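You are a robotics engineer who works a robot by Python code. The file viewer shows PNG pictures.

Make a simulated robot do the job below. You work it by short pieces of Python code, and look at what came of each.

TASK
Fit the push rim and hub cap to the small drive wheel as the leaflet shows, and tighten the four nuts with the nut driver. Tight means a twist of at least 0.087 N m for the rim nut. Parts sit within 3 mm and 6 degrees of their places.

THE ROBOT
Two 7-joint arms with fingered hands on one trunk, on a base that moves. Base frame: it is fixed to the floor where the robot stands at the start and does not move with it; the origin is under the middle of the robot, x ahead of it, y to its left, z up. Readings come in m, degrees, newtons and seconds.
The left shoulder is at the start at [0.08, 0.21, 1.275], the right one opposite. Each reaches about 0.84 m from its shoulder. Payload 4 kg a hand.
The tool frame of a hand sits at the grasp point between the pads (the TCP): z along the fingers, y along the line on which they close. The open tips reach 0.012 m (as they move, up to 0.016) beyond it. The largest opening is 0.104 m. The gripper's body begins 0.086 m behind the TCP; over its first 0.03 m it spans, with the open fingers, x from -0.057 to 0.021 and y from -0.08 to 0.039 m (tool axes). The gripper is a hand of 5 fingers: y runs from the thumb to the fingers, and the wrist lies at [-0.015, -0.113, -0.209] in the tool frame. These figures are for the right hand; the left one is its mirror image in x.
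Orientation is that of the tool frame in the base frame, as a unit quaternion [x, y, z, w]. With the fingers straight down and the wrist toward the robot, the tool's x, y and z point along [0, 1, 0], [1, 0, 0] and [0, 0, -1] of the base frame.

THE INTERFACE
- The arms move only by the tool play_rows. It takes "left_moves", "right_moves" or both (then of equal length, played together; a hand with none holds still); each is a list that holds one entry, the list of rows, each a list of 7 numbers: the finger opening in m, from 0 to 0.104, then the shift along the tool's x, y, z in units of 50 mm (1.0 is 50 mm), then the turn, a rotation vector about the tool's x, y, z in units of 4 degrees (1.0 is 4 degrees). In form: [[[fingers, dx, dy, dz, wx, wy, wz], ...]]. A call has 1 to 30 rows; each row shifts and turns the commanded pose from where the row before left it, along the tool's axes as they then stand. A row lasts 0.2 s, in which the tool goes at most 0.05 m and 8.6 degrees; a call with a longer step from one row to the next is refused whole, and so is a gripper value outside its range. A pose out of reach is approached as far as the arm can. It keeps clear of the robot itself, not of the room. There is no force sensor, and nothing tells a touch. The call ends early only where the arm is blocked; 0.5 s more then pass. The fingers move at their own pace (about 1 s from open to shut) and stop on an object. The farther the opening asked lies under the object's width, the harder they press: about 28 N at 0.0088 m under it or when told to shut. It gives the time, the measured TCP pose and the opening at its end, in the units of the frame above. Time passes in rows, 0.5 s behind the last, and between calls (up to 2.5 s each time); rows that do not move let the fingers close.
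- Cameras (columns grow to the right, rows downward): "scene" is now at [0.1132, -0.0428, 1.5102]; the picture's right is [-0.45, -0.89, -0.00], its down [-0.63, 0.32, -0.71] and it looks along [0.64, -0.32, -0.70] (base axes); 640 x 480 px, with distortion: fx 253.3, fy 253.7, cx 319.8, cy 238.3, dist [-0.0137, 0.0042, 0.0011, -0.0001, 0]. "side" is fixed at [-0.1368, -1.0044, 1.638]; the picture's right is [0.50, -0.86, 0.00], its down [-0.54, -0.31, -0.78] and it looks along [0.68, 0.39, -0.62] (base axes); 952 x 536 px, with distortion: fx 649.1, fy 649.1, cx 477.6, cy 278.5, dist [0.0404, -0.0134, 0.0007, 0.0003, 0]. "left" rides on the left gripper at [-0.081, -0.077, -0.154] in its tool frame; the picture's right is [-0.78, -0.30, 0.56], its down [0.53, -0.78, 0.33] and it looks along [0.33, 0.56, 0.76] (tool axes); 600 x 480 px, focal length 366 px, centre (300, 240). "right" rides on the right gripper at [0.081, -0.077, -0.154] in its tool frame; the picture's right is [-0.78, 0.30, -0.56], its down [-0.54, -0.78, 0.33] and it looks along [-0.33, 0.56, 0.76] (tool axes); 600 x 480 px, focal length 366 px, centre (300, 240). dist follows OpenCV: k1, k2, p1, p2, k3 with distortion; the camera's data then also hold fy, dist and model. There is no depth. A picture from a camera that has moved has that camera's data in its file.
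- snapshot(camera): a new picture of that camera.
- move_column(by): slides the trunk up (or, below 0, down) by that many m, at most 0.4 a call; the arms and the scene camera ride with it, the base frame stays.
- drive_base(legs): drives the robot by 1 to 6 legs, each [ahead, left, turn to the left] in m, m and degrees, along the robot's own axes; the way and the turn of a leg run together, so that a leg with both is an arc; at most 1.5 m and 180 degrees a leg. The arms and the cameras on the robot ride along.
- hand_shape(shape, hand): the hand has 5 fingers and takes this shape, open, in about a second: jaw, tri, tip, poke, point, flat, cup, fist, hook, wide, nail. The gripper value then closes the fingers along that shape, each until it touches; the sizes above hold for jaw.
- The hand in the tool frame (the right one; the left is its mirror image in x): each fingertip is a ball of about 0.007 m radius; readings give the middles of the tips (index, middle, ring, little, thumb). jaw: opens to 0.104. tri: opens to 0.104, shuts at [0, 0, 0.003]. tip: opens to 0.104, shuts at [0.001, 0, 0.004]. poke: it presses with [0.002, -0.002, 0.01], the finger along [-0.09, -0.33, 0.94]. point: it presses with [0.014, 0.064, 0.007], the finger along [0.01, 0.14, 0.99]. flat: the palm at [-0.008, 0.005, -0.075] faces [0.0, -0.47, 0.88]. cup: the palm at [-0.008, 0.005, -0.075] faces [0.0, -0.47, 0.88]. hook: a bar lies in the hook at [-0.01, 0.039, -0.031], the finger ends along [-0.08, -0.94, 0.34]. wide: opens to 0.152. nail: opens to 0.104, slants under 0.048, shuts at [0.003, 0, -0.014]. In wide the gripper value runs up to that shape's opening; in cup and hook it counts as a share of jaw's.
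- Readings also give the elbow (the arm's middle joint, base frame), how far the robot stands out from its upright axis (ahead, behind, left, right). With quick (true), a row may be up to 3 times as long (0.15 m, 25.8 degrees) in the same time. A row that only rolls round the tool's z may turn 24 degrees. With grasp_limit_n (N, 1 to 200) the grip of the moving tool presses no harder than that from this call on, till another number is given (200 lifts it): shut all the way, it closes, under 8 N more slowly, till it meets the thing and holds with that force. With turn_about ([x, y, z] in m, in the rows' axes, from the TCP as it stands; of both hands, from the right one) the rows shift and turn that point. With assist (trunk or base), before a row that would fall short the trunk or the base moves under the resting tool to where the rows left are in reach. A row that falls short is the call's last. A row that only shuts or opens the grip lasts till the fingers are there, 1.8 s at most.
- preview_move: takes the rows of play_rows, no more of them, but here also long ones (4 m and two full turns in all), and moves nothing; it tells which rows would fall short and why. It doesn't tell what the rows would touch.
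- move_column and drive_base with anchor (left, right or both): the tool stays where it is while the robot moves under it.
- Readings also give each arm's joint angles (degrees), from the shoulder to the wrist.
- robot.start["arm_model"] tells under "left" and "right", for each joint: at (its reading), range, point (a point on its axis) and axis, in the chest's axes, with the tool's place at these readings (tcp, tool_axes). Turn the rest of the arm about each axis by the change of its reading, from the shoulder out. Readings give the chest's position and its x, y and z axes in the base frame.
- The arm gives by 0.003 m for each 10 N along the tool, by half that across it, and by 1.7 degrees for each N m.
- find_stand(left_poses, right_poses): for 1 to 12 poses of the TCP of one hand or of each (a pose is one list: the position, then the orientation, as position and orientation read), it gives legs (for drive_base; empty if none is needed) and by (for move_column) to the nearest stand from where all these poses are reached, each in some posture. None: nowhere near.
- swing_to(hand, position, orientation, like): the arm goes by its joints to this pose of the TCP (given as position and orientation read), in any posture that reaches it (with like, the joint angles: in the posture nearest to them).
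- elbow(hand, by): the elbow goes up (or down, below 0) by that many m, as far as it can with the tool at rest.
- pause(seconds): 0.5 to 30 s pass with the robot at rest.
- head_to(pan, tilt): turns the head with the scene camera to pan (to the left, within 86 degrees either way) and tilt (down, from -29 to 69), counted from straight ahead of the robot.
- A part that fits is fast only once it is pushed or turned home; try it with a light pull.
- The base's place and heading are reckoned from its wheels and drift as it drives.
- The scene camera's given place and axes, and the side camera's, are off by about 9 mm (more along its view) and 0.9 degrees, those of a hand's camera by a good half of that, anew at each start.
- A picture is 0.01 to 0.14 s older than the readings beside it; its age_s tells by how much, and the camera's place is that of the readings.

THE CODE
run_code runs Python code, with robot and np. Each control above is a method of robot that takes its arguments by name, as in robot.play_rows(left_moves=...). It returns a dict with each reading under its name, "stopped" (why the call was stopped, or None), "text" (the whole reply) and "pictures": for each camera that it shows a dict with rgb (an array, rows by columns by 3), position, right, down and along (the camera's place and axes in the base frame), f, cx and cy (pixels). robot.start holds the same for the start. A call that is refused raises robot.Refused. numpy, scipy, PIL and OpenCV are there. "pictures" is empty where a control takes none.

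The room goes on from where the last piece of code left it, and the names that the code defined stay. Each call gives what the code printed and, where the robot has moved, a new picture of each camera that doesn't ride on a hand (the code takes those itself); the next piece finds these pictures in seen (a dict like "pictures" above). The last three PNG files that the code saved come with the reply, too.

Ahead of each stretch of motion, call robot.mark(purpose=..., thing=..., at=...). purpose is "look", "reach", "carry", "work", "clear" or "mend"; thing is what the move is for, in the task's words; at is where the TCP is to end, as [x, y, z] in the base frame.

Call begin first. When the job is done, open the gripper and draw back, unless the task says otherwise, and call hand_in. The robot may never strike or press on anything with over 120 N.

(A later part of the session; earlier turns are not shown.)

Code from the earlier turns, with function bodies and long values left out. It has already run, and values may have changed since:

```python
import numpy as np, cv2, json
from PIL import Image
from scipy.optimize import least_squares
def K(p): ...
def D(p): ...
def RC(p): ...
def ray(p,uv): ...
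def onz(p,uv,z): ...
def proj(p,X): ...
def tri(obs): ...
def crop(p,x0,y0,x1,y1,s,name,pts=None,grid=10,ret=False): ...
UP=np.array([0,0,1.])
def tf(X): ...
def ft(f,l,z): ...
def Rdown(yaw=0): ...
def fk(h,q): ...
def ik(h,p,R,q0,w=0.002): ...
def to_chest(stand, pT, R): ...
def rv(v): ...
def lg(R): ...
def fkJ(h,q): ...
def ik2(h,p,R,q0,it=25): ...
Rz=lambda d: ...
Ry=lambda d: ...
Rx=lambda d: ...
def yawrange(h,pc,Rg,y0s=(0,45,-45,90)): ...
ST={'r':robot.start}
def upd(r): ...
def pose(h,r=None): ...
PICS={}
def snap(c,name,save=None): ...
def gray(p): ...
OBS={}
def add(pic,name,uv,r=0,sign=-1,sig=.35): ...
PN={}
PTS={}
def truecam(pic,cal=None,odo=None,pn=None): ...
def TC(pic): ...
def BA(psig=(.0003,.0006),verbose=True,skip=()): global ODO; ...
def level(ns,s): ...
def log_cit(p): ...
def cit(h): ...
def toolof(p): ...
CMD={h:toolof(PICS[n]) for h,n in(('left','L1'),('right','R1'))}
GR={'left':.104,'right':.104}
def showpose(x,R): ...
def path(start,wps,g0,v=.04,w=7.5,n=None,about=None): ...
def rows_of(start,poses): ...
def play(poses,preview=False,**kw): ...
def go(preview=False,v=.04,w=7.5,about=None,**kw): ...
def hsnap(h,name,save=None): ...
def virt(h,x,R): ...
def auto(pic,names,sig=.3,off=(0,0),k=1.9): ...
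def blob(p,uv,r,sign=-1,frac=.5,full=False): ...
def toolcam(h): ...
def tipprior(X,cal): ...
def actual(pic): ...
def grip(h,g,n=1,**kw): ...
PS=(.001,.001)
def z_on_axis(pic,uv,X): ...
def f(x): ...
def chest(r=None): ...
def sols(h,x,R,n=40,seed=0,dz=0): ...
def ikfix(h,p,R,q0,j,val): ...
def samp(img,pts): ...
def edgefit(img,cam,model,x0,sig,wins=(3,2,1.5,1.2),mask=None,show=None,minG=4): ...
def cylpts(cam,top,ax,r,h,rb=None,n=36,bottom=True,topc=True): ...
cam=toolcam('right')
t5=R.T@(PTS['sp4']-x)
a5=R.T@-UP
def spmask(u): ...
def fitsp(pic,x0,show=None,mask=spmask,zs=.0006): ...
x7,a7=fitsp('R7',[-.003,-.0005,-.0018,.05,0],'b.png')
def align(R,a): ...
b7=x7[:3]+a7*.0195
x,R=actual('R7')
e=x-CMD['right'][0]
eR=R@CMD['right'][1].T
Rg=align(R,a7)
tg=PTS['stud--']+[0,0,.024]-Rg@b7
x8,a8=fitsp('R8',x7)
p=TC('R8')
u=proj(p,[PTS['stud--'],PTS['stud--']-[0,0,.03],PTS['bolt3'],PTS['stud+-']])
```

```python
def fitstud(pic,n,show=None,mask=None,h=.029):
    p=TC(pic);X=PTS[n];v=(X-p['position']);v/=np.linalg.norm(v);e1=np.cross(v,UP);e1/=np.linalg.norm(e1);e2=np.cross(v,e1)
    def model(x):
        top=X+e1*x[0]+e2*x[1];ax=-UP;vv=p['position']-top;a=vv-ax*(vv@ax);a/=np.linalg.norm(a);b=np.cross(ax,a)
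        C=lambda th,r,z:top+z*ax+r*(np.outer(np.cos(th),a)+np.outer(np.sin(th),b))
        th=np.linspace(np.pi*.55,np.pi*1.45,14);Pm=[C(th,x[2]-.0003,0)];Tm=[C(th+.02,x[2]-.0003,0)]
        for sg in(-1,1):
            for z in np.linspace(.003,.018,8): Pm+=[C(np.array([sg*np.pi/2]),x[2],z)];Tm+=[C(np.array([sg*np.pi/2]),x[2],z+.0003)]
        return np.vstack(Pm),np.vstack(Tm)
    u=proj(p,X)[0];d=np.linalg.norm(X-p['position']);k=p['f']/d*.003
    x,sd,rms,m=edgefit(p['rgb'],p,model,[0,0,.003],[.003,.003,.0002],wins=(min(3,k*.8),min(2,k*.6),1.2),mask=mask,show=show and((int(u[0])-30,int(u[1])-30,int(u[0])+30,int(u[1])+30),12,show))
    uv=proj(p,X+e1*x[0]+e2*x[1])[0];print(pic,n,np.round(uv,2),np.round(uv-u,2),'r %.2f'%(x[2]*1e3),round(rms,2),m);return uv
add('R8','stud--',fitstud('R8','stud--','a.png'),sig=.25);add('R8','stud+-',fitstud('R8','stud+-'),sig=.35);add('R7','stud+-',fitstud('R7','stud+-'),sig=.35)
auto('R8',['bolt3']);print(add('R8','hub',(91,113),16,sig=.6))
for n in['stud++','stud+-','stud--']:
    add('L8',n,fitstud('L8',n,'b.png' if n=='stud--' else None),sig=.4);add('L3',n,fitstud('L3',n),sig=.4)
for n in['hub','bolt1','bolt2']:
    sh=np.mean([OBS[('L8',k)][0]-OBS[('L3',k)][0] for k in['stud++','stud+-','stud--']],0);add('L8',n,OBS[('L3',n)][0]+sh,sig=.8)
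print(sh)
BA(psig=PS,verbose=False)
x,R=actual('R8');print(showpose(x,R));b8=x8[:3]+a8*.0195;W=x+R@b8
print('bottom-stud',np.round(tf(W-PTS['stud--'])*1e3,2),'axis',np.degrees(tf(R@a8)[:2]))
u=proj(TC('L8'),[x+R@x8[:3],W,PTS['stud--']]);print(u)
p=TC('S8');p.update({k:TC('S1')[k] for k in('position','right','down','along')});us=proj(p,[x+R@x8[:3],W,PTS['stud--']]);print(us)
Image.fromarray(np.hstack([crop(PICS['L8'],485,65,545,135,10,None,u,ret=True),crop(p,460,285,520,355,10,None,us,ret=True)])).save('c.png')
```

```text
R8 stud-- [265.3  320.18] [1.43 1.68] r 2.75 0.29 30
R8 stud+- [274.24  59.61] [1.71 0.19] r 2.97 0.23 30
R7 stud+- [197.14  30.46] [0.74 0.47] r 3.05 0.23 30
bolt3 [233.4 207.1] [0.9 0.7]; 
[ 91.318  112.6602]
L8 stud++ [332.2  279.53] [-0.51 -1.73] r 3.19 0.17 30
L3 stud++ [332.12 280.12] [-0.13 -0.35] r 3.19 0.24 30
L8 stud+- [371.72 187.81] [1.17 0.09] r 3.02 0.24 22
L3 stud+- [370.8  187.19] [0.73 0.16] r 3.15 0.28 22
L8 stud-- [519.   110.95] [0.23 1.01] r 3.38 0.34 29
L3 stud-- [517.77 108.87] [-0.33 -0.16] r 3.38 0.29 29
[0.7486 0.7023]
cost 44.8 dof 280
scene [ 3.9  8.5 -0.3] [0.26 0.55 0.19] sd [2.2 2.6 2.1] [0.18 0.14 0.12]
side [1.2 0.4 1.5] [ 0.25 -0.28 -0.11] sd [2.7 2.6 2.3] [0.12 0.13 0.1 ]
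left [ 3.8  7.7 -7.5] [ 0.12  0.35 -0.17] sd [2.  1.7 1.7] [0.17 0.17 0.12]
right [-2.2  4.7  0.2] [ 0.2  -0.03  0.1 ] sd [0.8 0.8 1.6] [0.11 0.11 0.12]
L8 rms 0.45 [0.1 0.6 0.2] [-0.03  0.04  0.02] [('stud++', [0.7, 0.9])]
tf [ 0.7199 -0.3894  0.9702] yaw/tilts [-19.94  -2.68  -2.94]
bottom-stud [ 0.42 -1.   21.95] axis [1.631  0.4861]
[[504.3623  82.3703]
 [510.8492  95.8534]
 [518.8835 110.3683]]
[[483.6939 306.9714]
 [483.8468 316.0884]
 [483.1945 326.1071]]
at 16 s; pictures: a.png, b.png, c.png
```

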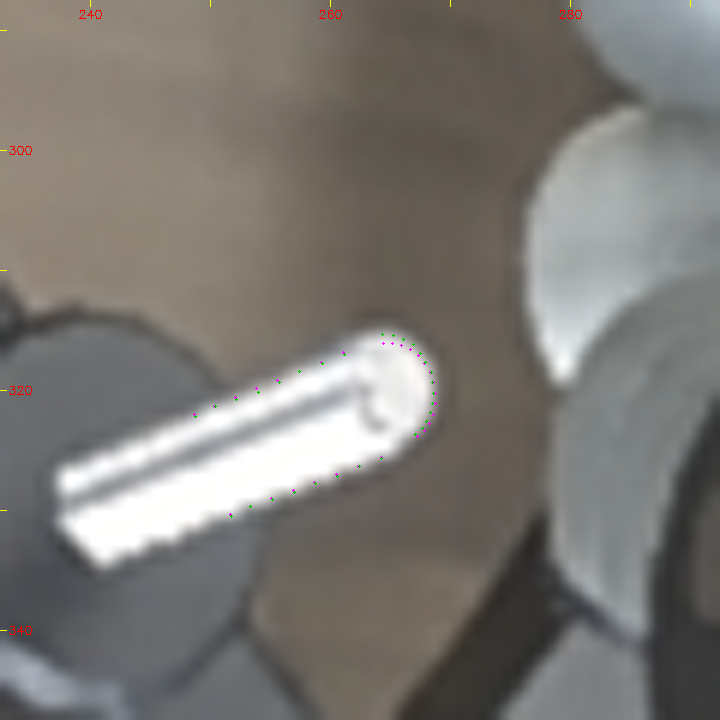

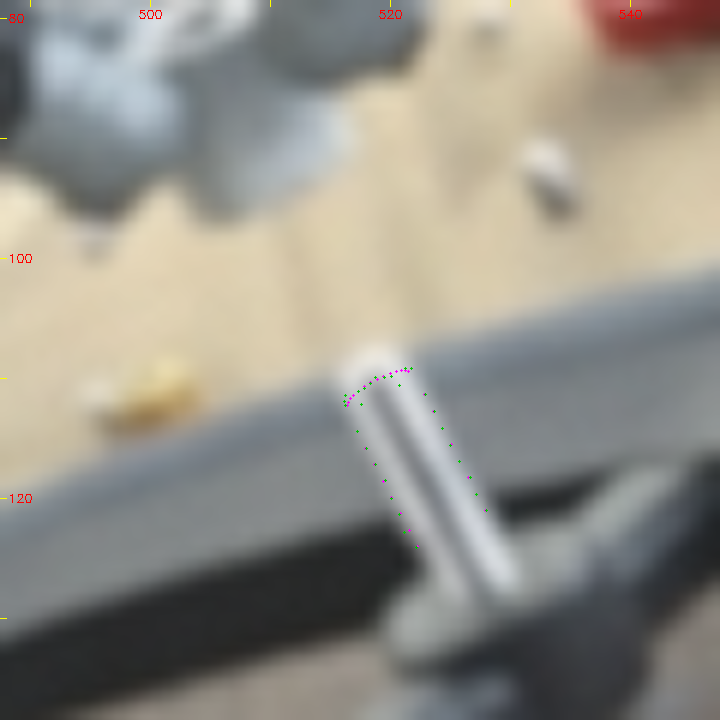

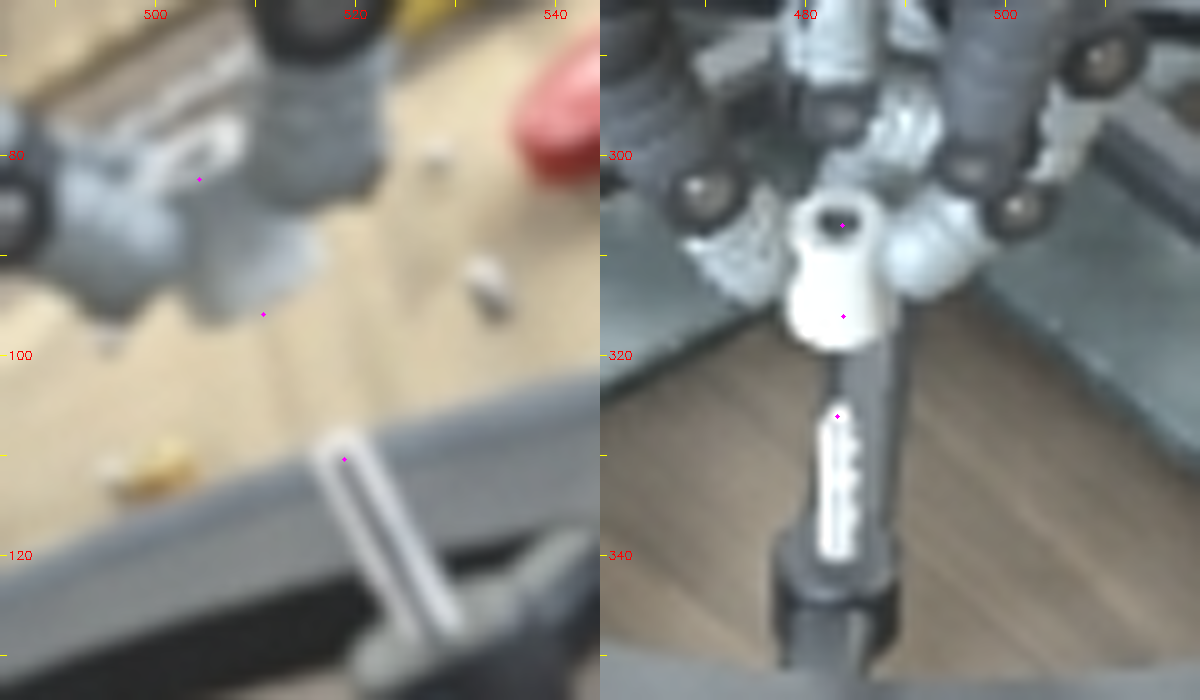

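```python
add('L8','stud--',(518.3,109.2),sig=.5);add('L3','stud--',(517.7,108.9),sig=.5)
add('L8','stud+-',OBS[('L3','stud+-')][0]+[.4,0],sig=.6)
for n in['hub','bolt1','bolt2']: OBS.pop(('L8',n))
print(add('S8','held8',(483.3,306.6),3.2,sig=.2),add('L8','held8',(504.5,79.6),sig=.4),add('R8','held8',proj(toolcam('right'),x8[:3])[0],sig=.2))
auto('S8',['sp1','sp2','sp3','b1','b2','b3','bolt3']);add('S8','stud--',fitstud('S8','stud--'),sig=.3);add('S1','stud--',fitstud('S1','stud--'),sig=.3)
BA(psig=PS,verbose=False)
x,R=actual('R8');print('held in tool',R.T@(PTS['held8']-x),x8[:3]);W=PTS['held8']+R@a8*.0195
print('bottom-stud',np.round(tf(W-PTS['stud--'])*1e3,2))
```

```text
[483.3042 306.8806] [504.5  79.6] [310.2505 303.7144]
sp1 [605.5 391.5] [-0.  0.]; sp2 [646.7 386. ] [ 0.1 -0.1]; sp3 [709.9 418.9] [ 0. -0.]; b1 [633.  363.3] [ 0.1 -0.2]; b2 [498.2 454.5] [-0.   0.1]; b3 [727.6 432.8] [0.  0.1]; bolt3 [535.9 329.2] [0.1 0. ]; 
S8 stud-- [483.28 326.41] [0.09 0.3 ] r 2.86 0.2 30
S1 stud-- [483.27 326.36] [0.08 0.25] r 2.86 0.18 30
cost 41.2 dof 293
scene [ 3.4  8.5 -0.7] [0.25 0.58 0.18] sd [2.2 2.6 2.1] [0.18 0.14 0.12]
side [ 0.7 -1.1  1.7] [ 0.2  -0.28 -0.08] sd [2.5 2.3 2.3] [0.11 0.12 0.09]
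left [ 3.7  7.4 -7.2] [ 0.06  0.38 -0.07] sd [2.  1.7 1.7] [0.18 0.17 0.12]
right [-2.1  4.9 -0.4] [ 0.22 -0.06  0.11] sd [0.8 0.8 1.6] [0.11 0.11 0.11]
held in tool [-0.0028 -0.0008 -0.0024] [-0.0033 -0.0001 -0.0014]
bottom-stud [ 0.02 -0.43 22.76]
at 16 s; pictures: none, as the robot has not moved
```

```python
def shift(h,ds,g=None,dR=None,about=None,**kw):
    """rows through the given world offsets (from the present command); dR is spread over the first rows"""
    x,R=CMD[h];g=GR[h] if g is None else g;ab=np.zeros(3) if about is None else np.array(about);ps=[]
    for i,d in enumerate(ds):
        R2=R if dR is None else rv(np.array(dR)*min(1,(i+1)/2))@R
        ps.append((x+R@ab+np.array(d)-R2@ab,R2,g[i] if np.ndim(g) else g))
    return play({h:ps},**kw)
am=(a7+2*a8)/3;am/=np.linalg.norm(am);dR=lg(align(R,am)@R.T)
c=ft(0,.0004,0)
shift('right',[c+[0,0,-z] for z in(.007,.014,.019,.022,.025,.028)],dR=dR,about=b8)
hsnap('right','R9');snap('side','S9');hsnap('left','L9')
x9,a9=fitsp('R9',x8,zs=.003)
Image.fromarray(np.hstack([crop(PICS['R9'],235,275,335,345,7,None,ret=True),crop(PICS['S9'],455,290,515,360,7,None,ret=True),crop(PICS['L9'],490,70,550,140,7,None,ret=True)])).save('c.png')
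```

```text
right t 17.8 tf [ 0.721  -0.3885  0.9434] yaw/tilts [-20.01  -1.85  -3.49] err [1.6 1.7 1.2] w 0.0093 stop None
R9 cam-derived tf [ 0.7195 -0.389   0.9426] yaw/tilts [-19.97  -1.82  -3.4 ] vs cmd [0.1 1.2 0.4] [-0.08  0.01 -0.06]
L9 cam-derived tf [0.8195 0.0197 1.0498] yaw/tilts [-65.76 -32.65 -13.99] vs cmd [-0.5 -0.3 -0.2] [-0.21  0.1   0.09]
R9 top [-3.42 -0.1  -1.24] tilt [ 2.2 -3.2] bottom [-2.68 -1.18 18.21] sd [0.36 0.37 0.67] [0.3 0.5] 0.4 52
at 18 s; pictures: scene, side, c.png
```

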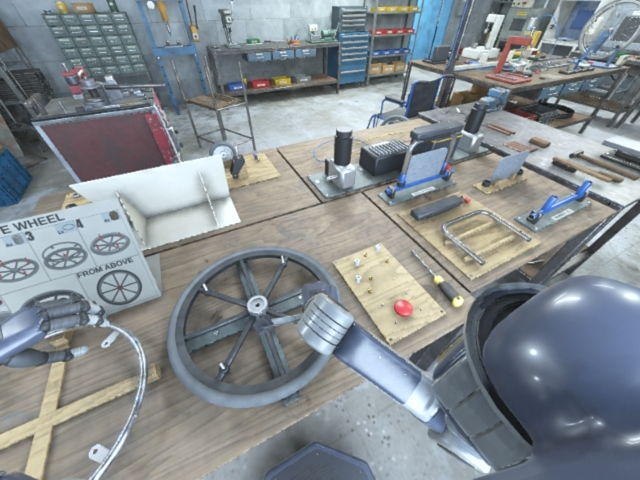

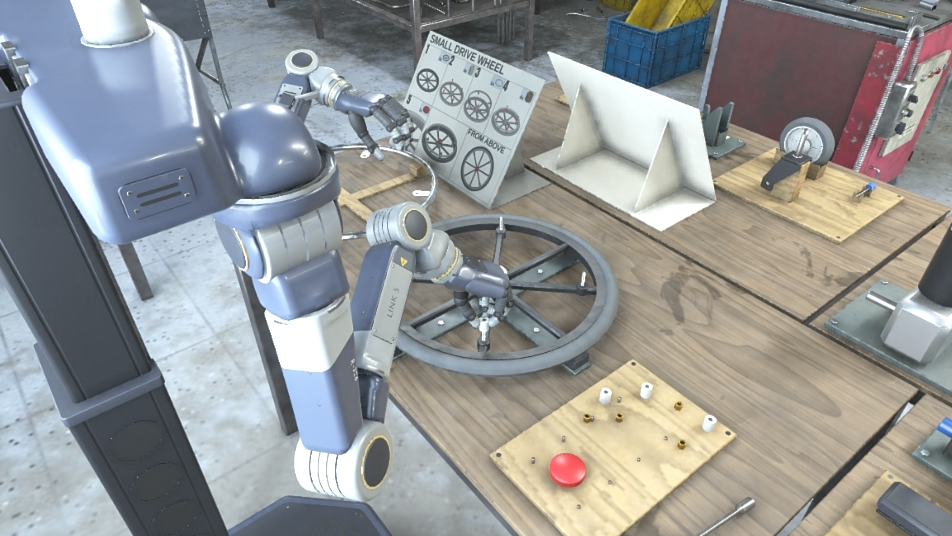

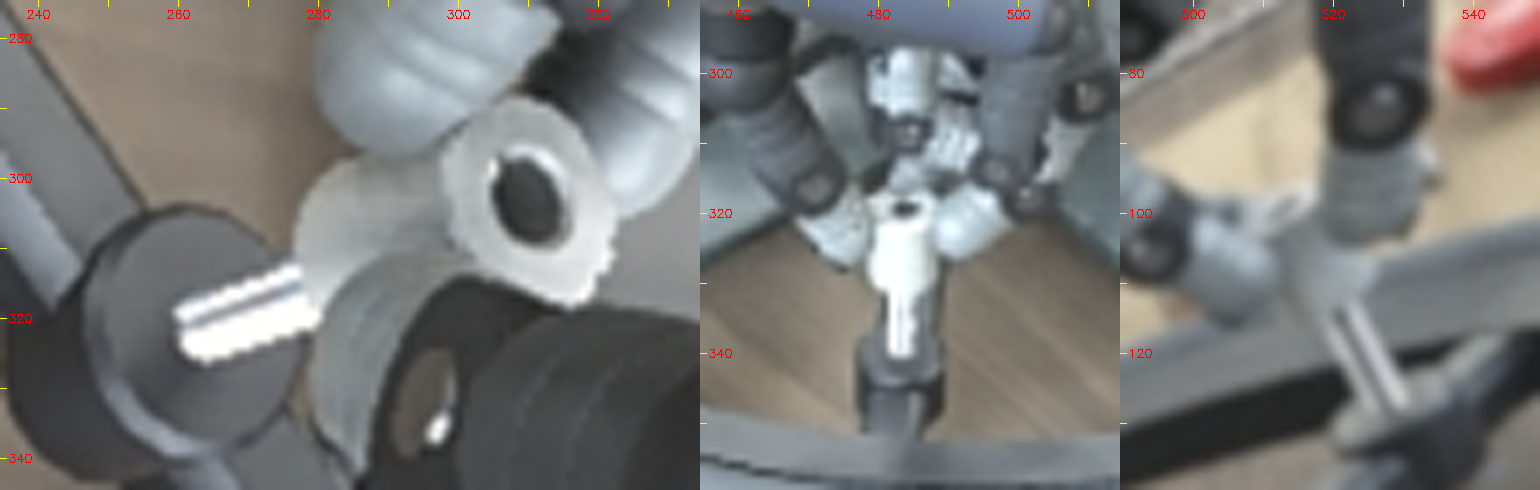

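```python
X,e=tri([(TC('R8'),(240.3,329.5)),(TC('R7'),(126.5,331.8))]);print(tf(X),e,tf(PTS['stud--']),z_on_axis('R8',(240.3,329.5),PTS['stud--']))
LS=PTS['stud--'][2]-z_on_axis('R8',(240.3,329.5),PTS['stud--']);print('stud length',LS)
dz=np.clip(LS,.028,.032)-.0052+.0005
shift('right',[[0,0,-z] for z in np.array([.2,.45,.7,.9,1])*dz])
hsnap('right','R10');x10,a10=fitsp('R10',x9,zs=.003)
robot.mark(purpose='clear',thing='spacer',at=(CMD['right'][0]+[0,0,.06]).tolist())
grip('right',.036)
shift('right',[[0,0,z] for z in(.012,.035,.05)])
hsnap('right','R11');snap('side','S11');hsnap('left','L11')
Image.fromarray(np.hstack([crop(PICS['R10'],255,275,335,345,6,None,ret=True),crop(PICS['R11'],215,285,295,355,6,None,ret=True),crop(PICS['L11'],490,80,550,150,6,None,ret=True)])).save('c.png')
print(ST['r']['right_joint angles'],tf(ST['r']['right_elbow']))
```

```text
[ 0.7183 -0.3906  0.9007] [array([0. , 0.3]), array([-0. , -0.4])] [ 0.7185 -0.3911  0.9304] 0.8999101970159428
stud length 0.03048457951611394
right t 19.3 tf [ 0.719  -0.3893  0.9184] yaw/tilts [-19.85  -2.01  -3.34] err [-0.5  0.9  2. ] w 0.0094 stop None
R10 cam-derived tf [ 0.7199 -0.3898  0.9183] yaw/tilts [-20.02  -1.94  -3.47] vs cmd [0.4 0.4 1.9] [-0.19 -0.08 -0.12]
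R10 top [-2.57 -0.81 -3.54] tilt [ 2.2 -2.7] bottom [-1.82 -1.73 15.92] sd [0.34 0.37 0.64] [0.3 0.6] 0.49 45
right t 20.8 tf [ 0.72   -0.3893  0.9181] yaw/tilts [-19.86  -1.76  -3.42] err [0.6 0.9 1.7] w 0.0358 stop None
right t 21.9 tf [ 0.7218 -0.3891  0.9691] yaw/tilts [-19.86  -1.76  -3.42] err [2.3 1.1 2.7] w 0.0356 stop None
R11 cam-derived tf [ 0.7189 -0.3886  0.9678] yaw/tilts [-19.96  -1.82  -3.4 ] vs cmd [-0.5  1.6  1.3] [-0.07  0.01 -0.06]
L11 cam-derived tf [0.8193 0.02   1.0498] yaw/tilts [-65.77 -32.66 -13.99] vs cmd [-0.7  0.  -0.2] [-0.23  0.1   0.08]
[-87.5, -4.3, 62.8, 128.9, -25.3, -97.5, 34.7] [ 0.3981 -0.4605  0.9761]
at 22 s; pictures: scene, side, c.png
```

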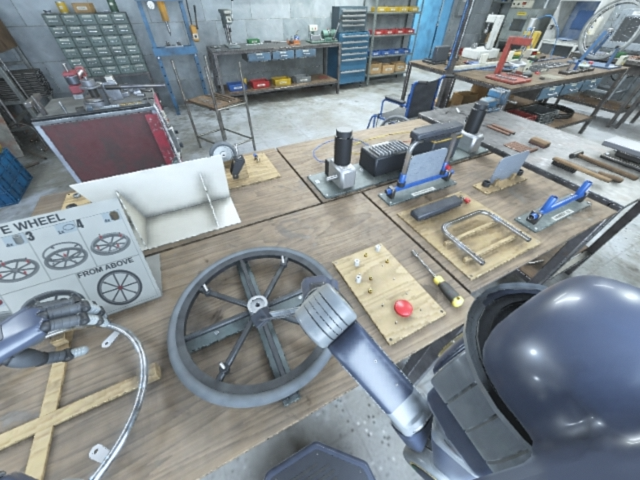

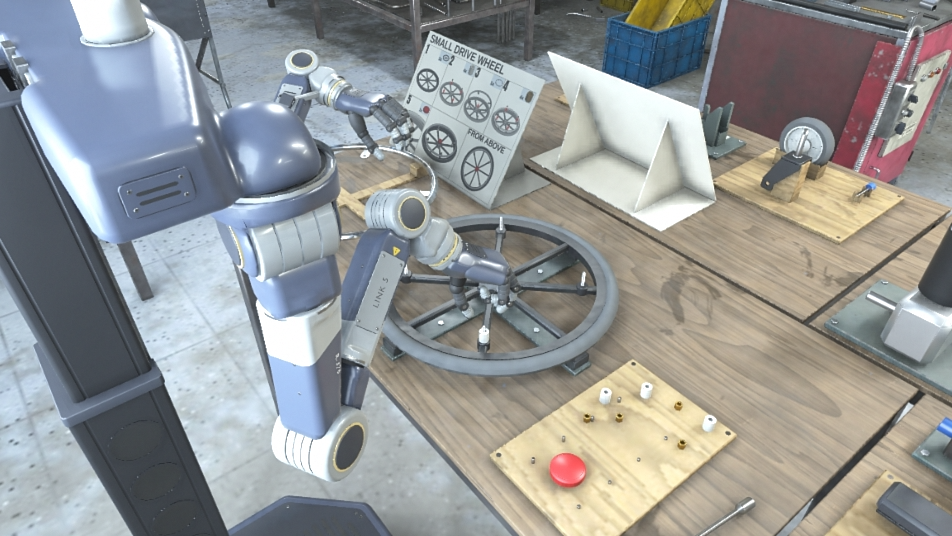

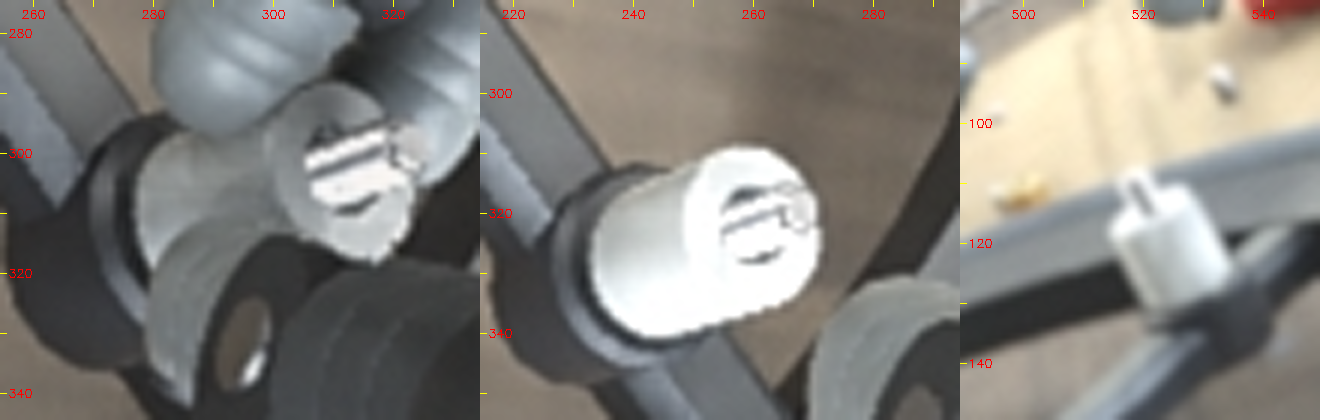

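```python
def pv(h,wps,v=.15,w=25):
    return play({h:path(CMD[h],wps,GR[h],v,w)},True).split('\n')[0]
def cyc(sp,st,y1,y2): return [(PTS[sp]+[0,0,.08],Rdown(y1),.04),(PTS[sp],Rdown(y1),.04),(PTS[sp]+[0,0,.1],Rdown(y1),.04),(PTS[st]+[0,0,.05],Rdown(y2),.04),(PTS[st]-[0,0,.012],Rdown(y2),.04)]
for st,y in[('stud+-',-10),('stud++',15),('stud++',35),('stud-+',20),('stud-+',50)]:
    print(st,y,pv('right',cyc('sp1',st,-15,y),v=.06,w=10))
```

```text
stud+- -10 every row is in reach
stud++ 15 every row is in reach
stud++ 35 every row is in reach
stud-+ 20 every row is in reach
stud-+ 50 every row is in reach
at 22 s; pictures: scene, side
```

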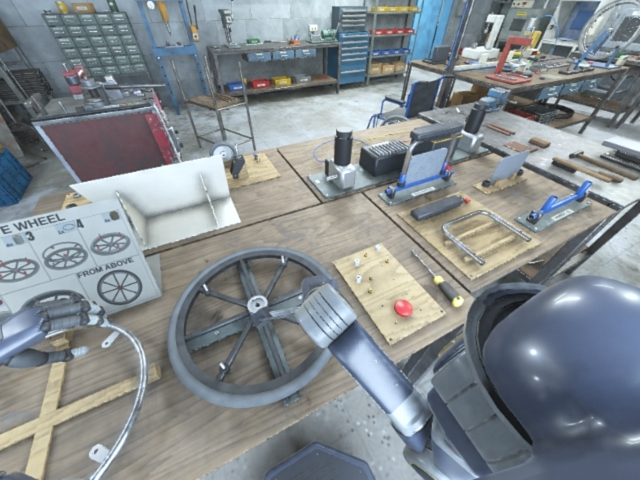

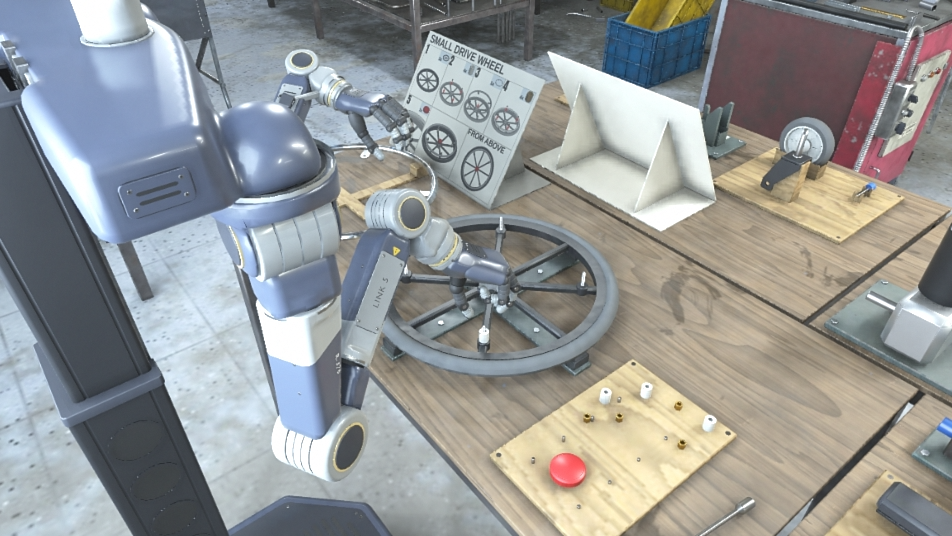

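```python
FREE=['sp1','sp2','sp3','n1','n2','n3','n4']
def visible(pic,names,margin=14):
    p=TC(pic);out=[]
    poly=np.array([(283,250),(335,180),(400,150),(600,190),(600,480),(480,480),(440,385),(345,410),(262,385),(262,335),(330,330),(345,285),(320,290)],np.float32)
    for n in names:
        u=proj(p,PTS[n])[0]
        if (PTS[n]-p['position'])@p['along']>0 and 15<u[0]<585 and 15<u[1]<465 and cv2.pointPolygonTest(poly,(float(u[0]),float(u[1])),True)<-margin*.5: out.append(n)
    return out
def localize(pic,names=None):
    """camera pose of one picture from known landmarks, with the reading as a prior"""
    ns=[n for (q,n) in OBS if q==pic and n in PTS and (names is None or n in names)];p=PICS[pic]
    uv=cv2.undistortPoints(np.array([[OBS[(pic,n)][0]] for n in ns]),K(p),D(p))[:,0];sg=np.array([OBS[(pic,n)][1] for n in ns]);X=np.array([PTS[n] for n in ns])
    def f(pn):
        t,R=truecam(pic,pn=pn);Y=(X-t)@R;e=(Y[:,:2]/Y[:,2:]-uv)*p['f']/sg[:,None];e=e/(1+(e**2).sum(1,keepdims=True)/9)**.375
        return np.r_[e.ravel(),pn[:3]/PS[0],pn[3:]/PS[1]]
    s=least_squares(f,np.zeros(6),x_scale=.001);PN[pic]=s.x;print(pic,'loc',np.round(s.x[:3]*1e3,1),np.round(np.degrees(s.x[3:]),2),'cost',round(s.cost,1),len(ns))
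def look_board(pic):
    hsnap('right',pic);ns=visible(pic,FREE+['b1']);auto(pic,ns);localize(pic);auto(pic,ns);localize(pic)
def pick_spacer(n,pic):
    x,R=actual(pic);e=x-CMD['right'][0];Rg=CMD['right'][1]
    tg=PTS[n]-R@np.array([-.0015,-.0005,-.002])-e;print('correction',np.round(tf(tg-CMD['right'][0])*1e3,1))
    ps=path(CMD['right'],[(tg+[0,0,.016],Rg,.036),(tg,Rg,.036)],GR['right'],v=.012)
    play({'right':ps+[(tg,Rg,.036),(tg,Rg,0),(tg,Rg,0)]},grasp_limit_n=10);FREE.remove(n)
robot.mark(purpose='reach',thing='spacer',at=PTS['sp1'].tolist())
go(right=[(ft(.785,-.53,.965),Rdown(8),.036),(PTS['sp1']+[0,0,.03],Rdown(20),.036)],v=.04)
look_board('R12');Image.fromarray(PICS['R12']['rgb']).save('a.png')
x,R=actual('R12');print(R.T@(PTS['sp1']-x),R.T@(PTS['p1']-x),ST['r']['right_joint angles'])
```

```text
right t 23.7 tf [ 0.8087 -0.5818  0.9126] yaw/tilts [20.01 -0.05 -0.1 ] err [ 2.7 -0.2  2.9] w 0.0356 stop None
R12 cam-derived tf [ 0.8062 -0.5797  0.9121] yaw/tilts [20.   -0.18 -0.1 ] vs cmd [0.1 2.  2.4] [-0.03 -0.2  -0.  ]
sp1 [272.4 315.1] [-1.9  0. ]; n1 [216.7 399. ] [-2.3  0.2]; n4 [404.8 438.6] [-1.4  0.6]; 
R12 loc [ 0.5 -0.9  0.2] [-0.01 -0.01  0.01] cost 0.8 3
sp1 [272.4 315.1] [-0.  -0.1]; n1 [216.7 399. ] [-0.1 -0.1]; n4 [404.8 438.6] [-0.1  0.2]; 
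R12 loc [ 0.5 -0.9  0.2] [-0.01 -0.01  0.01] cost 0.8 3
[-0.0008 -0.0014  0.0326] [-0.0208  0.008   0.0436] [-10.2, 33.5, 64.5, 93.5, 5.7, -97.3, -72.2]
at 24 s; pictures: scene, side, a.png
```

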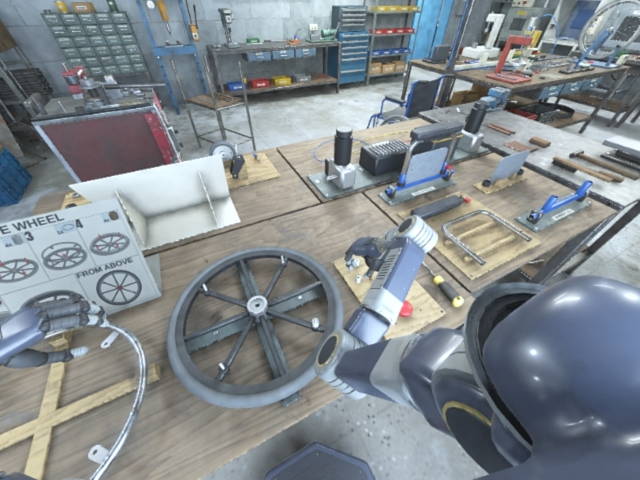

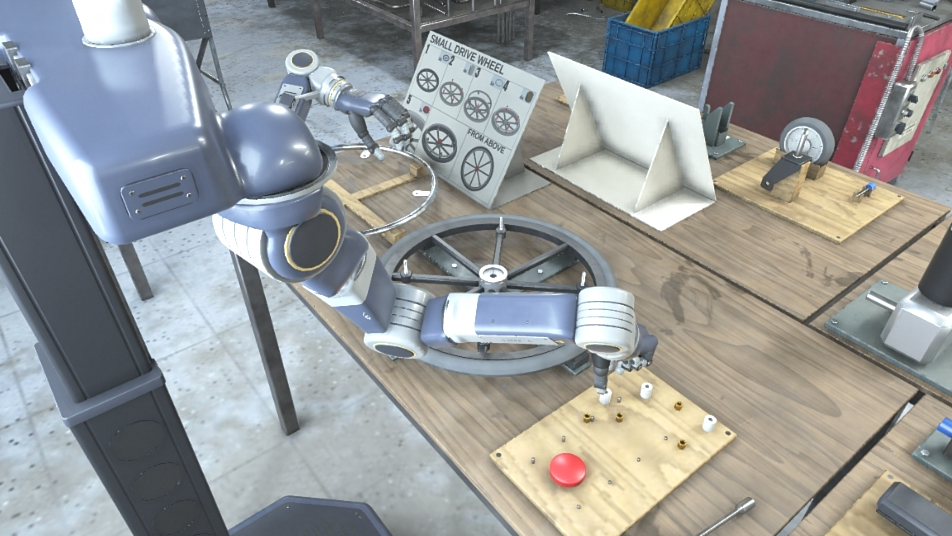

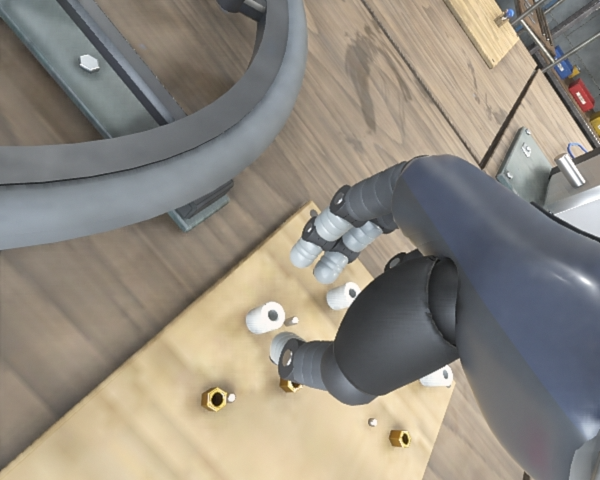

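```python
auto('R12',['sp2','bolt3']);add('R12','p2',(231.3,397.7),sig=.6);localize('R12')
pick_spacer('sp1','R12')
print(ST['r']['right_fingertips'],tf(ST['r']['right_elbow']))
snap('right','R13');xs,as_=fitsp('R13',x7,'a.png')
def carry_to(st,yaw,b,a,via,gap=.022,zl=.035,g=0):
    x0,R0_=CMD['right'];Rg=align(Rdown(yaw),a);tg=PTS[st]+[0,0,gap]-Rg@b-ft(.0004,.0012,.001)
    wps=[(x0+[0,0,zl],R0_,g)]
    for i,p in enumerate(via): wps.append((ft(*p),rv(lg(Rg@R0_.T)*(i+1)/(len(via)+1))@R0_,g))
    go(right=wps+[(tg,Rg,g)],v=.04)
    print(ST['r']['right_joint angles'],'elbow',tf(ST['r']['right_elbow']))
```

```text
sp2 [361.1 300.6] [9.1 7.5]; bolt3 [88.6 62. ] [-0.3 -0.6]; 
R12 loc [ 0.6 -1.  -0.1] [-0.03 -0.    0.  ] cost 18.0 6
correction [ -1.1   0.4 -34.3]
right t 26.7 tf [ 0.8048 -0.5813  0.8784] yaw/tilts [19.85  0.    0.  ] err [-0.1  0.   3. ] w 0.0075 stop None
[[0.0087, 0.0054, 0.003], [-0.0085, 0.0109, 0.004], [-0.0254, -0.0078, -0.0608], [-0.036, -0.0083, -0.0666], [0.0012, -0.0127, 0.004]] [ 0.5505 -0.3837  1.0135]
R13 top [-2.28  1.91 -1.91] tilt [ 4.4 -7.1] bottom [-0.81 -0.47 17.39] sd [0.23 0.23 0.42] [0.4 0.5] 0.57 60
at 27 s; pictures: scene, side, a.png
```

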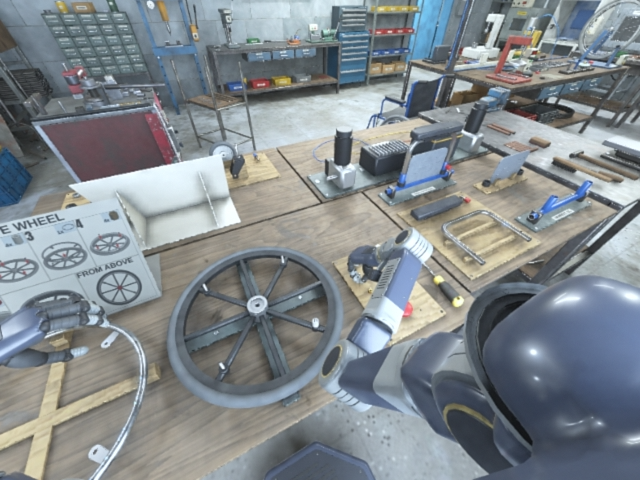

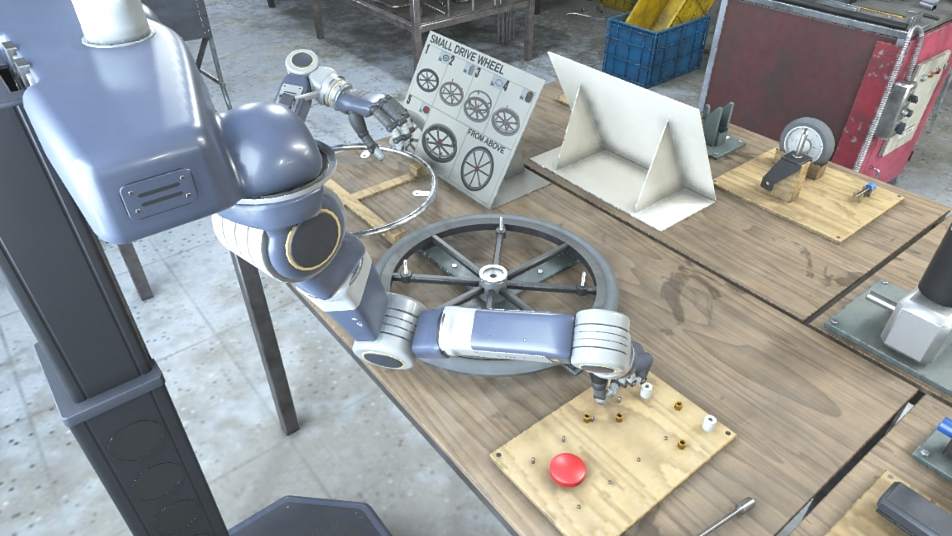

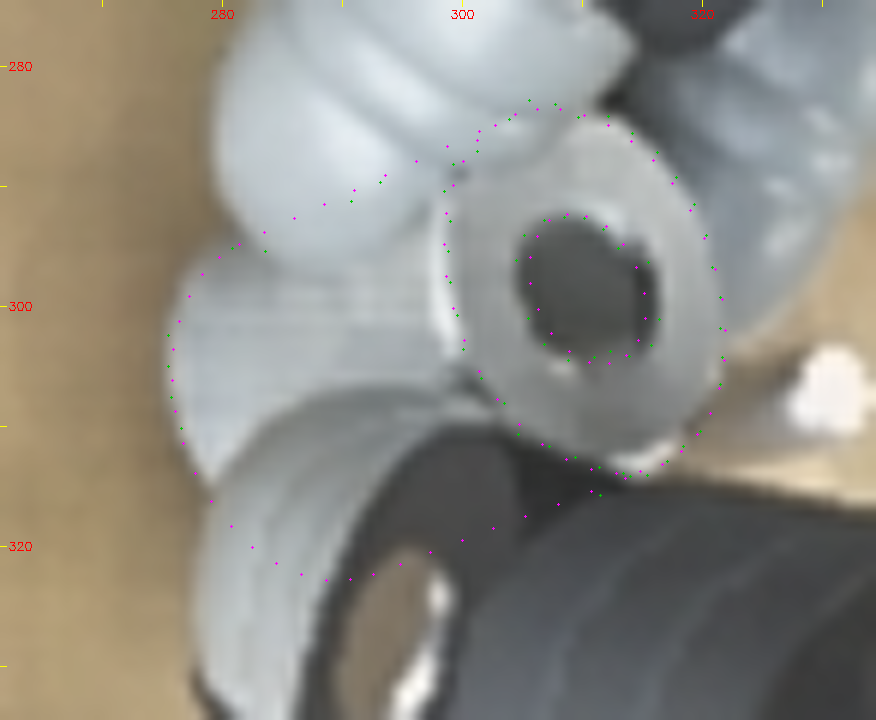

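```python
OBS.pop(('R12','sp2'))
robot.mark(purpose='carry',thing='spacer',at=(PTS['stud++']-[0,0,.011]).tolist())
carry_to('stud++',25,xs[:3]+as_*.0195,as_,[(.82,-.53,.975),(.92,-.25,.99)])
hsnap('right','R14','a.png');hsnap('left','L14');snap('side','S14')
def spmask2(top):
    u0=proj(toolcam('right'),top)[0];d=u0-[310,303.7]
    return lambda u: spmask(u-d*[0,1])&~((u[:,0]>280)&(u[:,0]<300)&(u[:,1]<300+d[1]*.3))
xs,as_=fitsp('R14',xs,'b.png',mask=spmask2(xs[:3]))
x,R=actual('R14');W=x+R@(xs[:3]+as_*.0195);P3=[x+R@xs[:3],W,PTS['stud++']]
def zoom(pic,X,half=35,s=7,pts=None):
    p=TC(pic);u=proj(p,X)[0];h_,w_=p['rgb'].shape[:2];x0=int(np.clip(u[0]-half,0,w_-2*half));y0=int(np.clip(u[1]-half,0,h_-2*half))
    return crop(p,x0,y0,x0+2*half,y0+2*half,s,None,None if pts is None else proj(p,pts),ret=True)
Image.fromarray(np.hstack([zoom(k,W,pts=P3) for k in('R14','L14','S14')])).save('c.png')
```

```text
right t 30.5 tf [ 0.9465 -0.161   0.971 ] yaw/tilts [25.27 -5.15 -6.58] err [0.1 3.6 2.1] w 0.0092 stop None
[-53.0, 48.3, 45.6, 71.5, -24.1, -62.9, -19.4] elbow [ 0.5351 -0.2501  1.0661]
R14 cam-derived tf [ 0.945  -0.1614  0.9697] yaw/tilts [25.2  -5.17 -6.64] vs cmd [-1.4  3.3  0.9] [-0.05 -0.14 -0.1 ]
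L14 cam-derived tf [0.8191 0.0193 1.0492] yaw/tilts [-65.72 -32.67 -14.13] vs cmd [-0.9 -0.7 -0.8] [-0.28  0.2   0.05]
R14 top [-2.08  1.53 -2.83] tilt [ 2.5 -0.4] bottom [-1.24  1.38 16.65] sd [0.27 0.27 0.48] [0.4 0.8] 0.39 42
at 30 s; pictures: scene, side, a.png, b.png, c.png
```

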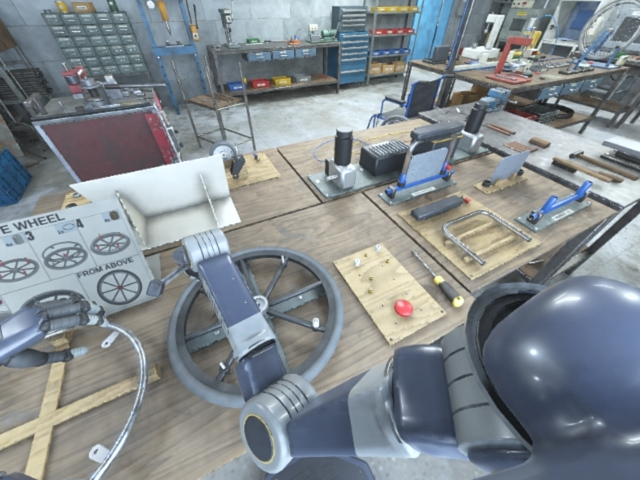

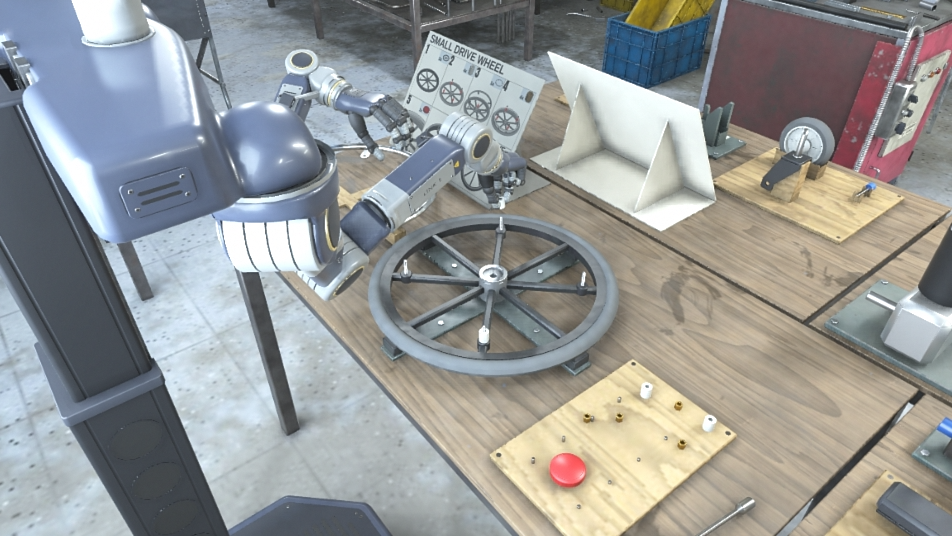

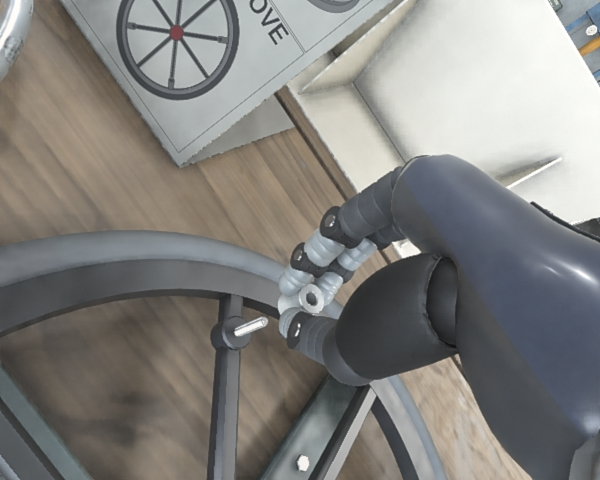

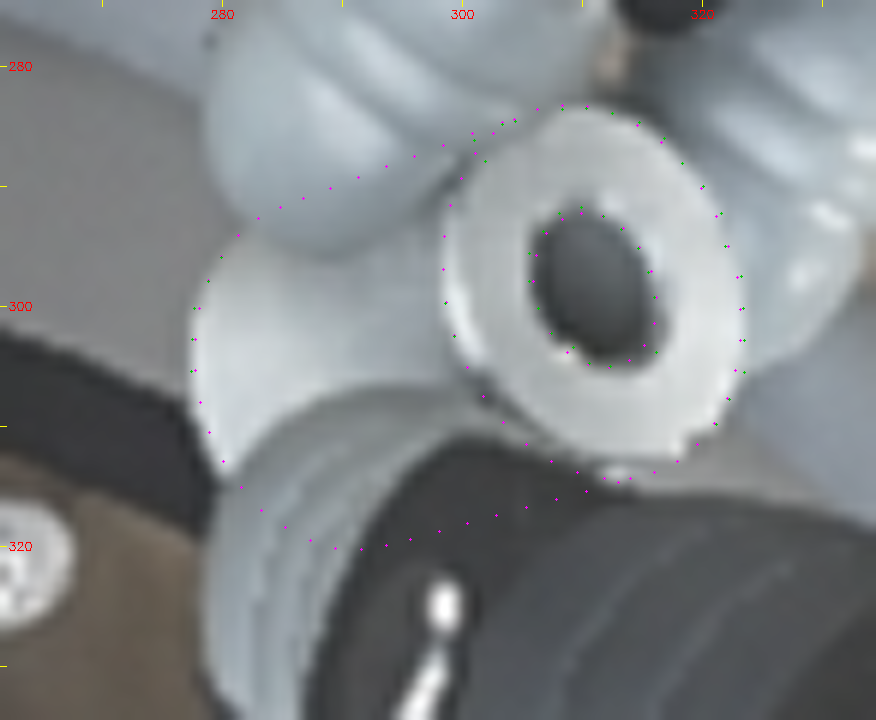

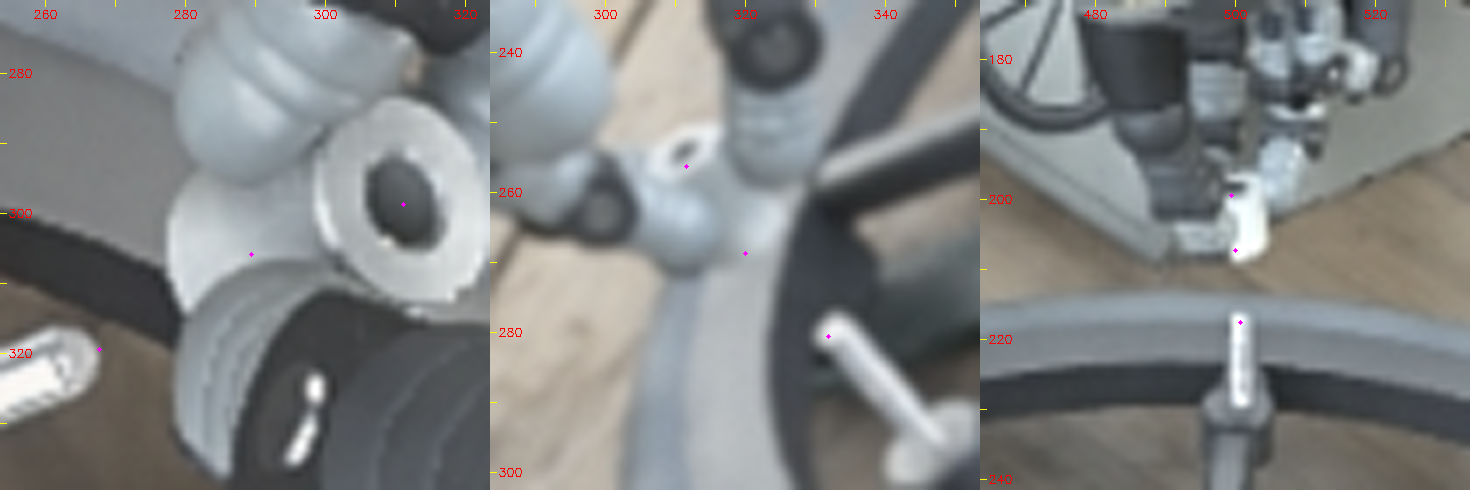

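```python
add('R14','stud++',(263,321));PN['R14']=np.zeros(6);localize('R14')
add('R14','stud++',fitstud('R14','stud++'),sig=.25);print(add('R14','bolt2',(302.5,463),11,1,sig=.6))
add('L14','stud++',fitstud('L14','stud++'),sig=.3);add('L14','stud+-',fitstud('L14','stud+-'),sig=.6)
auto('S14',['sp2','sp3','b1','b2','b3','bolt3','bolt1','bolt2','bolt4']);add('S14','stud++',fitstud('S14','stud++'),sig=.3)
print(add('L14','held14',(311.2,253.7),3.5,sig=.3),add('R14','held14',proj(toolcam('right'),xs[:3])[0],sig=.2),add('S14','held14',(500,198.5),sig=.5))
BA(psig=PS,verbose=False)
x,R=actual('R14');print('held in tool',R.T@(PTS['held14']-x),xs[:3]);W=PTS['held14']+R@as_*.0195
print('bottom-stud',np.round(tf(W-PTS['stud++'])*1e3,2),'axis',np.degrees(tf(R@as_)[:2]))
def outline(pic,top,ax,half=16,s=16):
    p=TC(pic);Pm,_=cylpts(p,top,ax,.008,.0195,.0033);return zoom(pic,top+ax*.01,half,s,Pm)
Image.fromarray(np.hstack([outline('L14',PTS['held14'],R@as_,20,14),outline('S14',PTS['held14'],R@as_,10,28)])).save('c.png')
```

```text
R14 loc [ 1.5 -1.4  1.6] [-0.02 -0.02 -0.  ] cost 3.7 1
R14 stud++ [263.75 320.69] [ 0.56 -0.25] r 2.99 0.14 30
[303.1674 462.7483]
L14 stud++ [332.29 279.07] [ 0.47 -1.5 ] r 3.20 0.2 30
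L14 stud+- [369.66 186.19] [-0.68 -1.35] r 2.24 0.41 30
sp2 [646.7 386. ] [ 0. -0.]; sp3 [709.9 418.9] [ 0. -0.]; b1 [633.1 363.3] [ 0.1 -0.1]; b2 [498.2 454.5] [-0. -0.]; b3 [727.6 432.7] [0.  0.1]; bolt3 [536.  330.5] [0.1 1.3]; bolt1 [453.9 264.7] [ 0.2 -0. ]; bolt2 [539.7 270.7] [-0.4 -0.2]; bolt4 [440.3 321.9] [-0.  0.]; 
S14 stud++ [500.84 217.14] [ 0.26 -0.39] r 2.84 0.2 30
[311.2294 254.2916] [311.102  298.6031] [500.  198.5]
cost 54.1 dof 334
scene [ 3.9  9.  -0.3] [0.24 0.56 0.07] sd [2.1 2.5 1.7] [0.18 0.13 0.11]
side [ 2.1 -1.3  1.7] [ 0.13 -0.36 -0.14] sd [2.1 2.1 2. ] [0.09 0.1  0.08]
left [ 3.6  7.  -7. ] [-0.08  0.5  -0.12] sd [1.6 1.6 1.4] [0.16 0.16 0.11]
right [-1.8  5.3  0.1] [ 0.22 -0.05 -0.02] sd [0.8 0.7 1.2] [0.1  0.1  0.09]
S14 rms 0.28 [0. 0. 0.] [ 0. -0.  0.] [('bolt3', [-0.1, -1.2])]
held in tool [-0.0024  0.0013 -0.003 ] [-0.0021  0.0015 -0.0028]
bottom-stud [ 1.48  1.76 24.1 ] axis [6.9178 1.0799]
at 30 s; pictures: c.png
```

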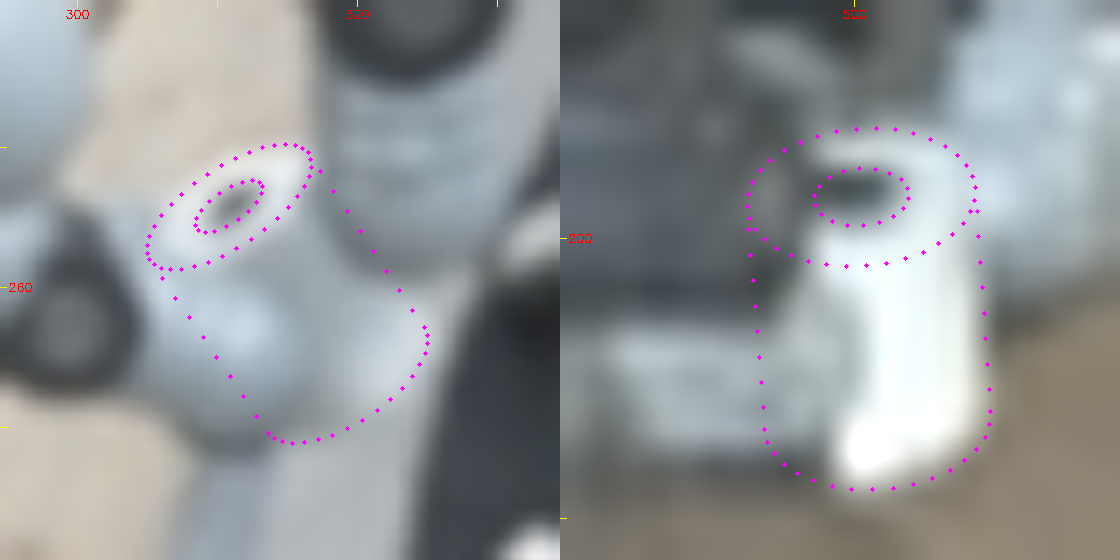

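```python
OBS.pop(('S14','bolt3'));OBS.pop(('L14','stud+-'))
bs=R.T@(W-x);c=PTS['stud++']-W;dR=lg(align(R,as_)@R.T)
shift('right',[np.r_[c[:2]*k,-z] for k,z in((.5,.005),(1,.013),(1,.0205))],dR=dR,about=bs)
hsnap('right','R15');hsnap('left','L15');snap('side','S15')
xs,as_=fitsp('R15',xs,mask=spmask2(xs[:3]))
def studline(pic,n,z0,z1,show=None,top=False):
    """stud seen only by its flanks between depths z0..z1 under its top, plus the boss's rim; gives the shift of the image"""
    p=TC(pic);X=PTS[n];v=(X-p['position']);v/=np.linalg.norm(v);e1=np.cross(v,UP);e1/=np.linalg.norm(e1);e2=np.cross(v,e1)
    def model(x):
        t=X+e1*x[0];a=np.cross(e1,UP);Pm=[];Tm=[]
        for sg in(-1,1):
            for z in np.linspace(z0,z1,10): Pm.append(t+sg*e1*x[1]-z*UP);Tm.append(Pm[-1]-.0003*UP)
        return np.array(Pm),np.array(Tm)
    k=p['f']/np.linalg.norm(X-p['position'])*.003
    x,sd,rms,m=edgefit(p['rgb'],p,model,[0,.003],[.003,.0002],wins=(min(3,k*.8),min(2,k*.6),1.2))
    return x[0],e1
x,R=actual('R15');W=x+R@(xs[:3]+as_*.0195);P3=[x+R@xs[:3],W,PTS['stud++'],PTS['stud++']-[0,0,.029]]
Image.fromarray(np.hstack([zoom(k,PTS['stud++'],h_,s_,pts=P3) for k,h_,s_ in(('R15',42,6),('L15',28,9),('S15',18,14))])).save('c.png')
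print(studline('R15','stud++',.018,.026))
```

```text
right t 31.4 tf [ 0.9476 -0.1655  0.9511] yaw/tilts [25.11  0.54 -2.32] err [0.7 0.6 2.4] w 0.0093 stop None
R15 cam-derived tf [ 0.9456 -0.1647  0.9515] yaw/tilts [25.09  0.38 -2.43] vs cmd [-1.3  1.4  2.8] [-0.02 -0.2  -0.03]
L15 cam-derived tf [0.8189 0.0191 1.0493] yaw/tilts [-65.74 -32.66 -14.09] vs cmd [-1.1 -0.9 -0.7] [-0.26  0.18  0.05]
R15 top [-2.18  1.19 -3.45] tilt [ 2.5 -1. ] bottom [-1.33  0.85 16.02] sd [0.26 0.27 0.48] [0.5 0.8] 0.39 39
(np.float64(-0.0011936672804552869), array([-0.6578, -0.7532,  0.    ]))
at 31 s; pictures: scene, side, c.png
```

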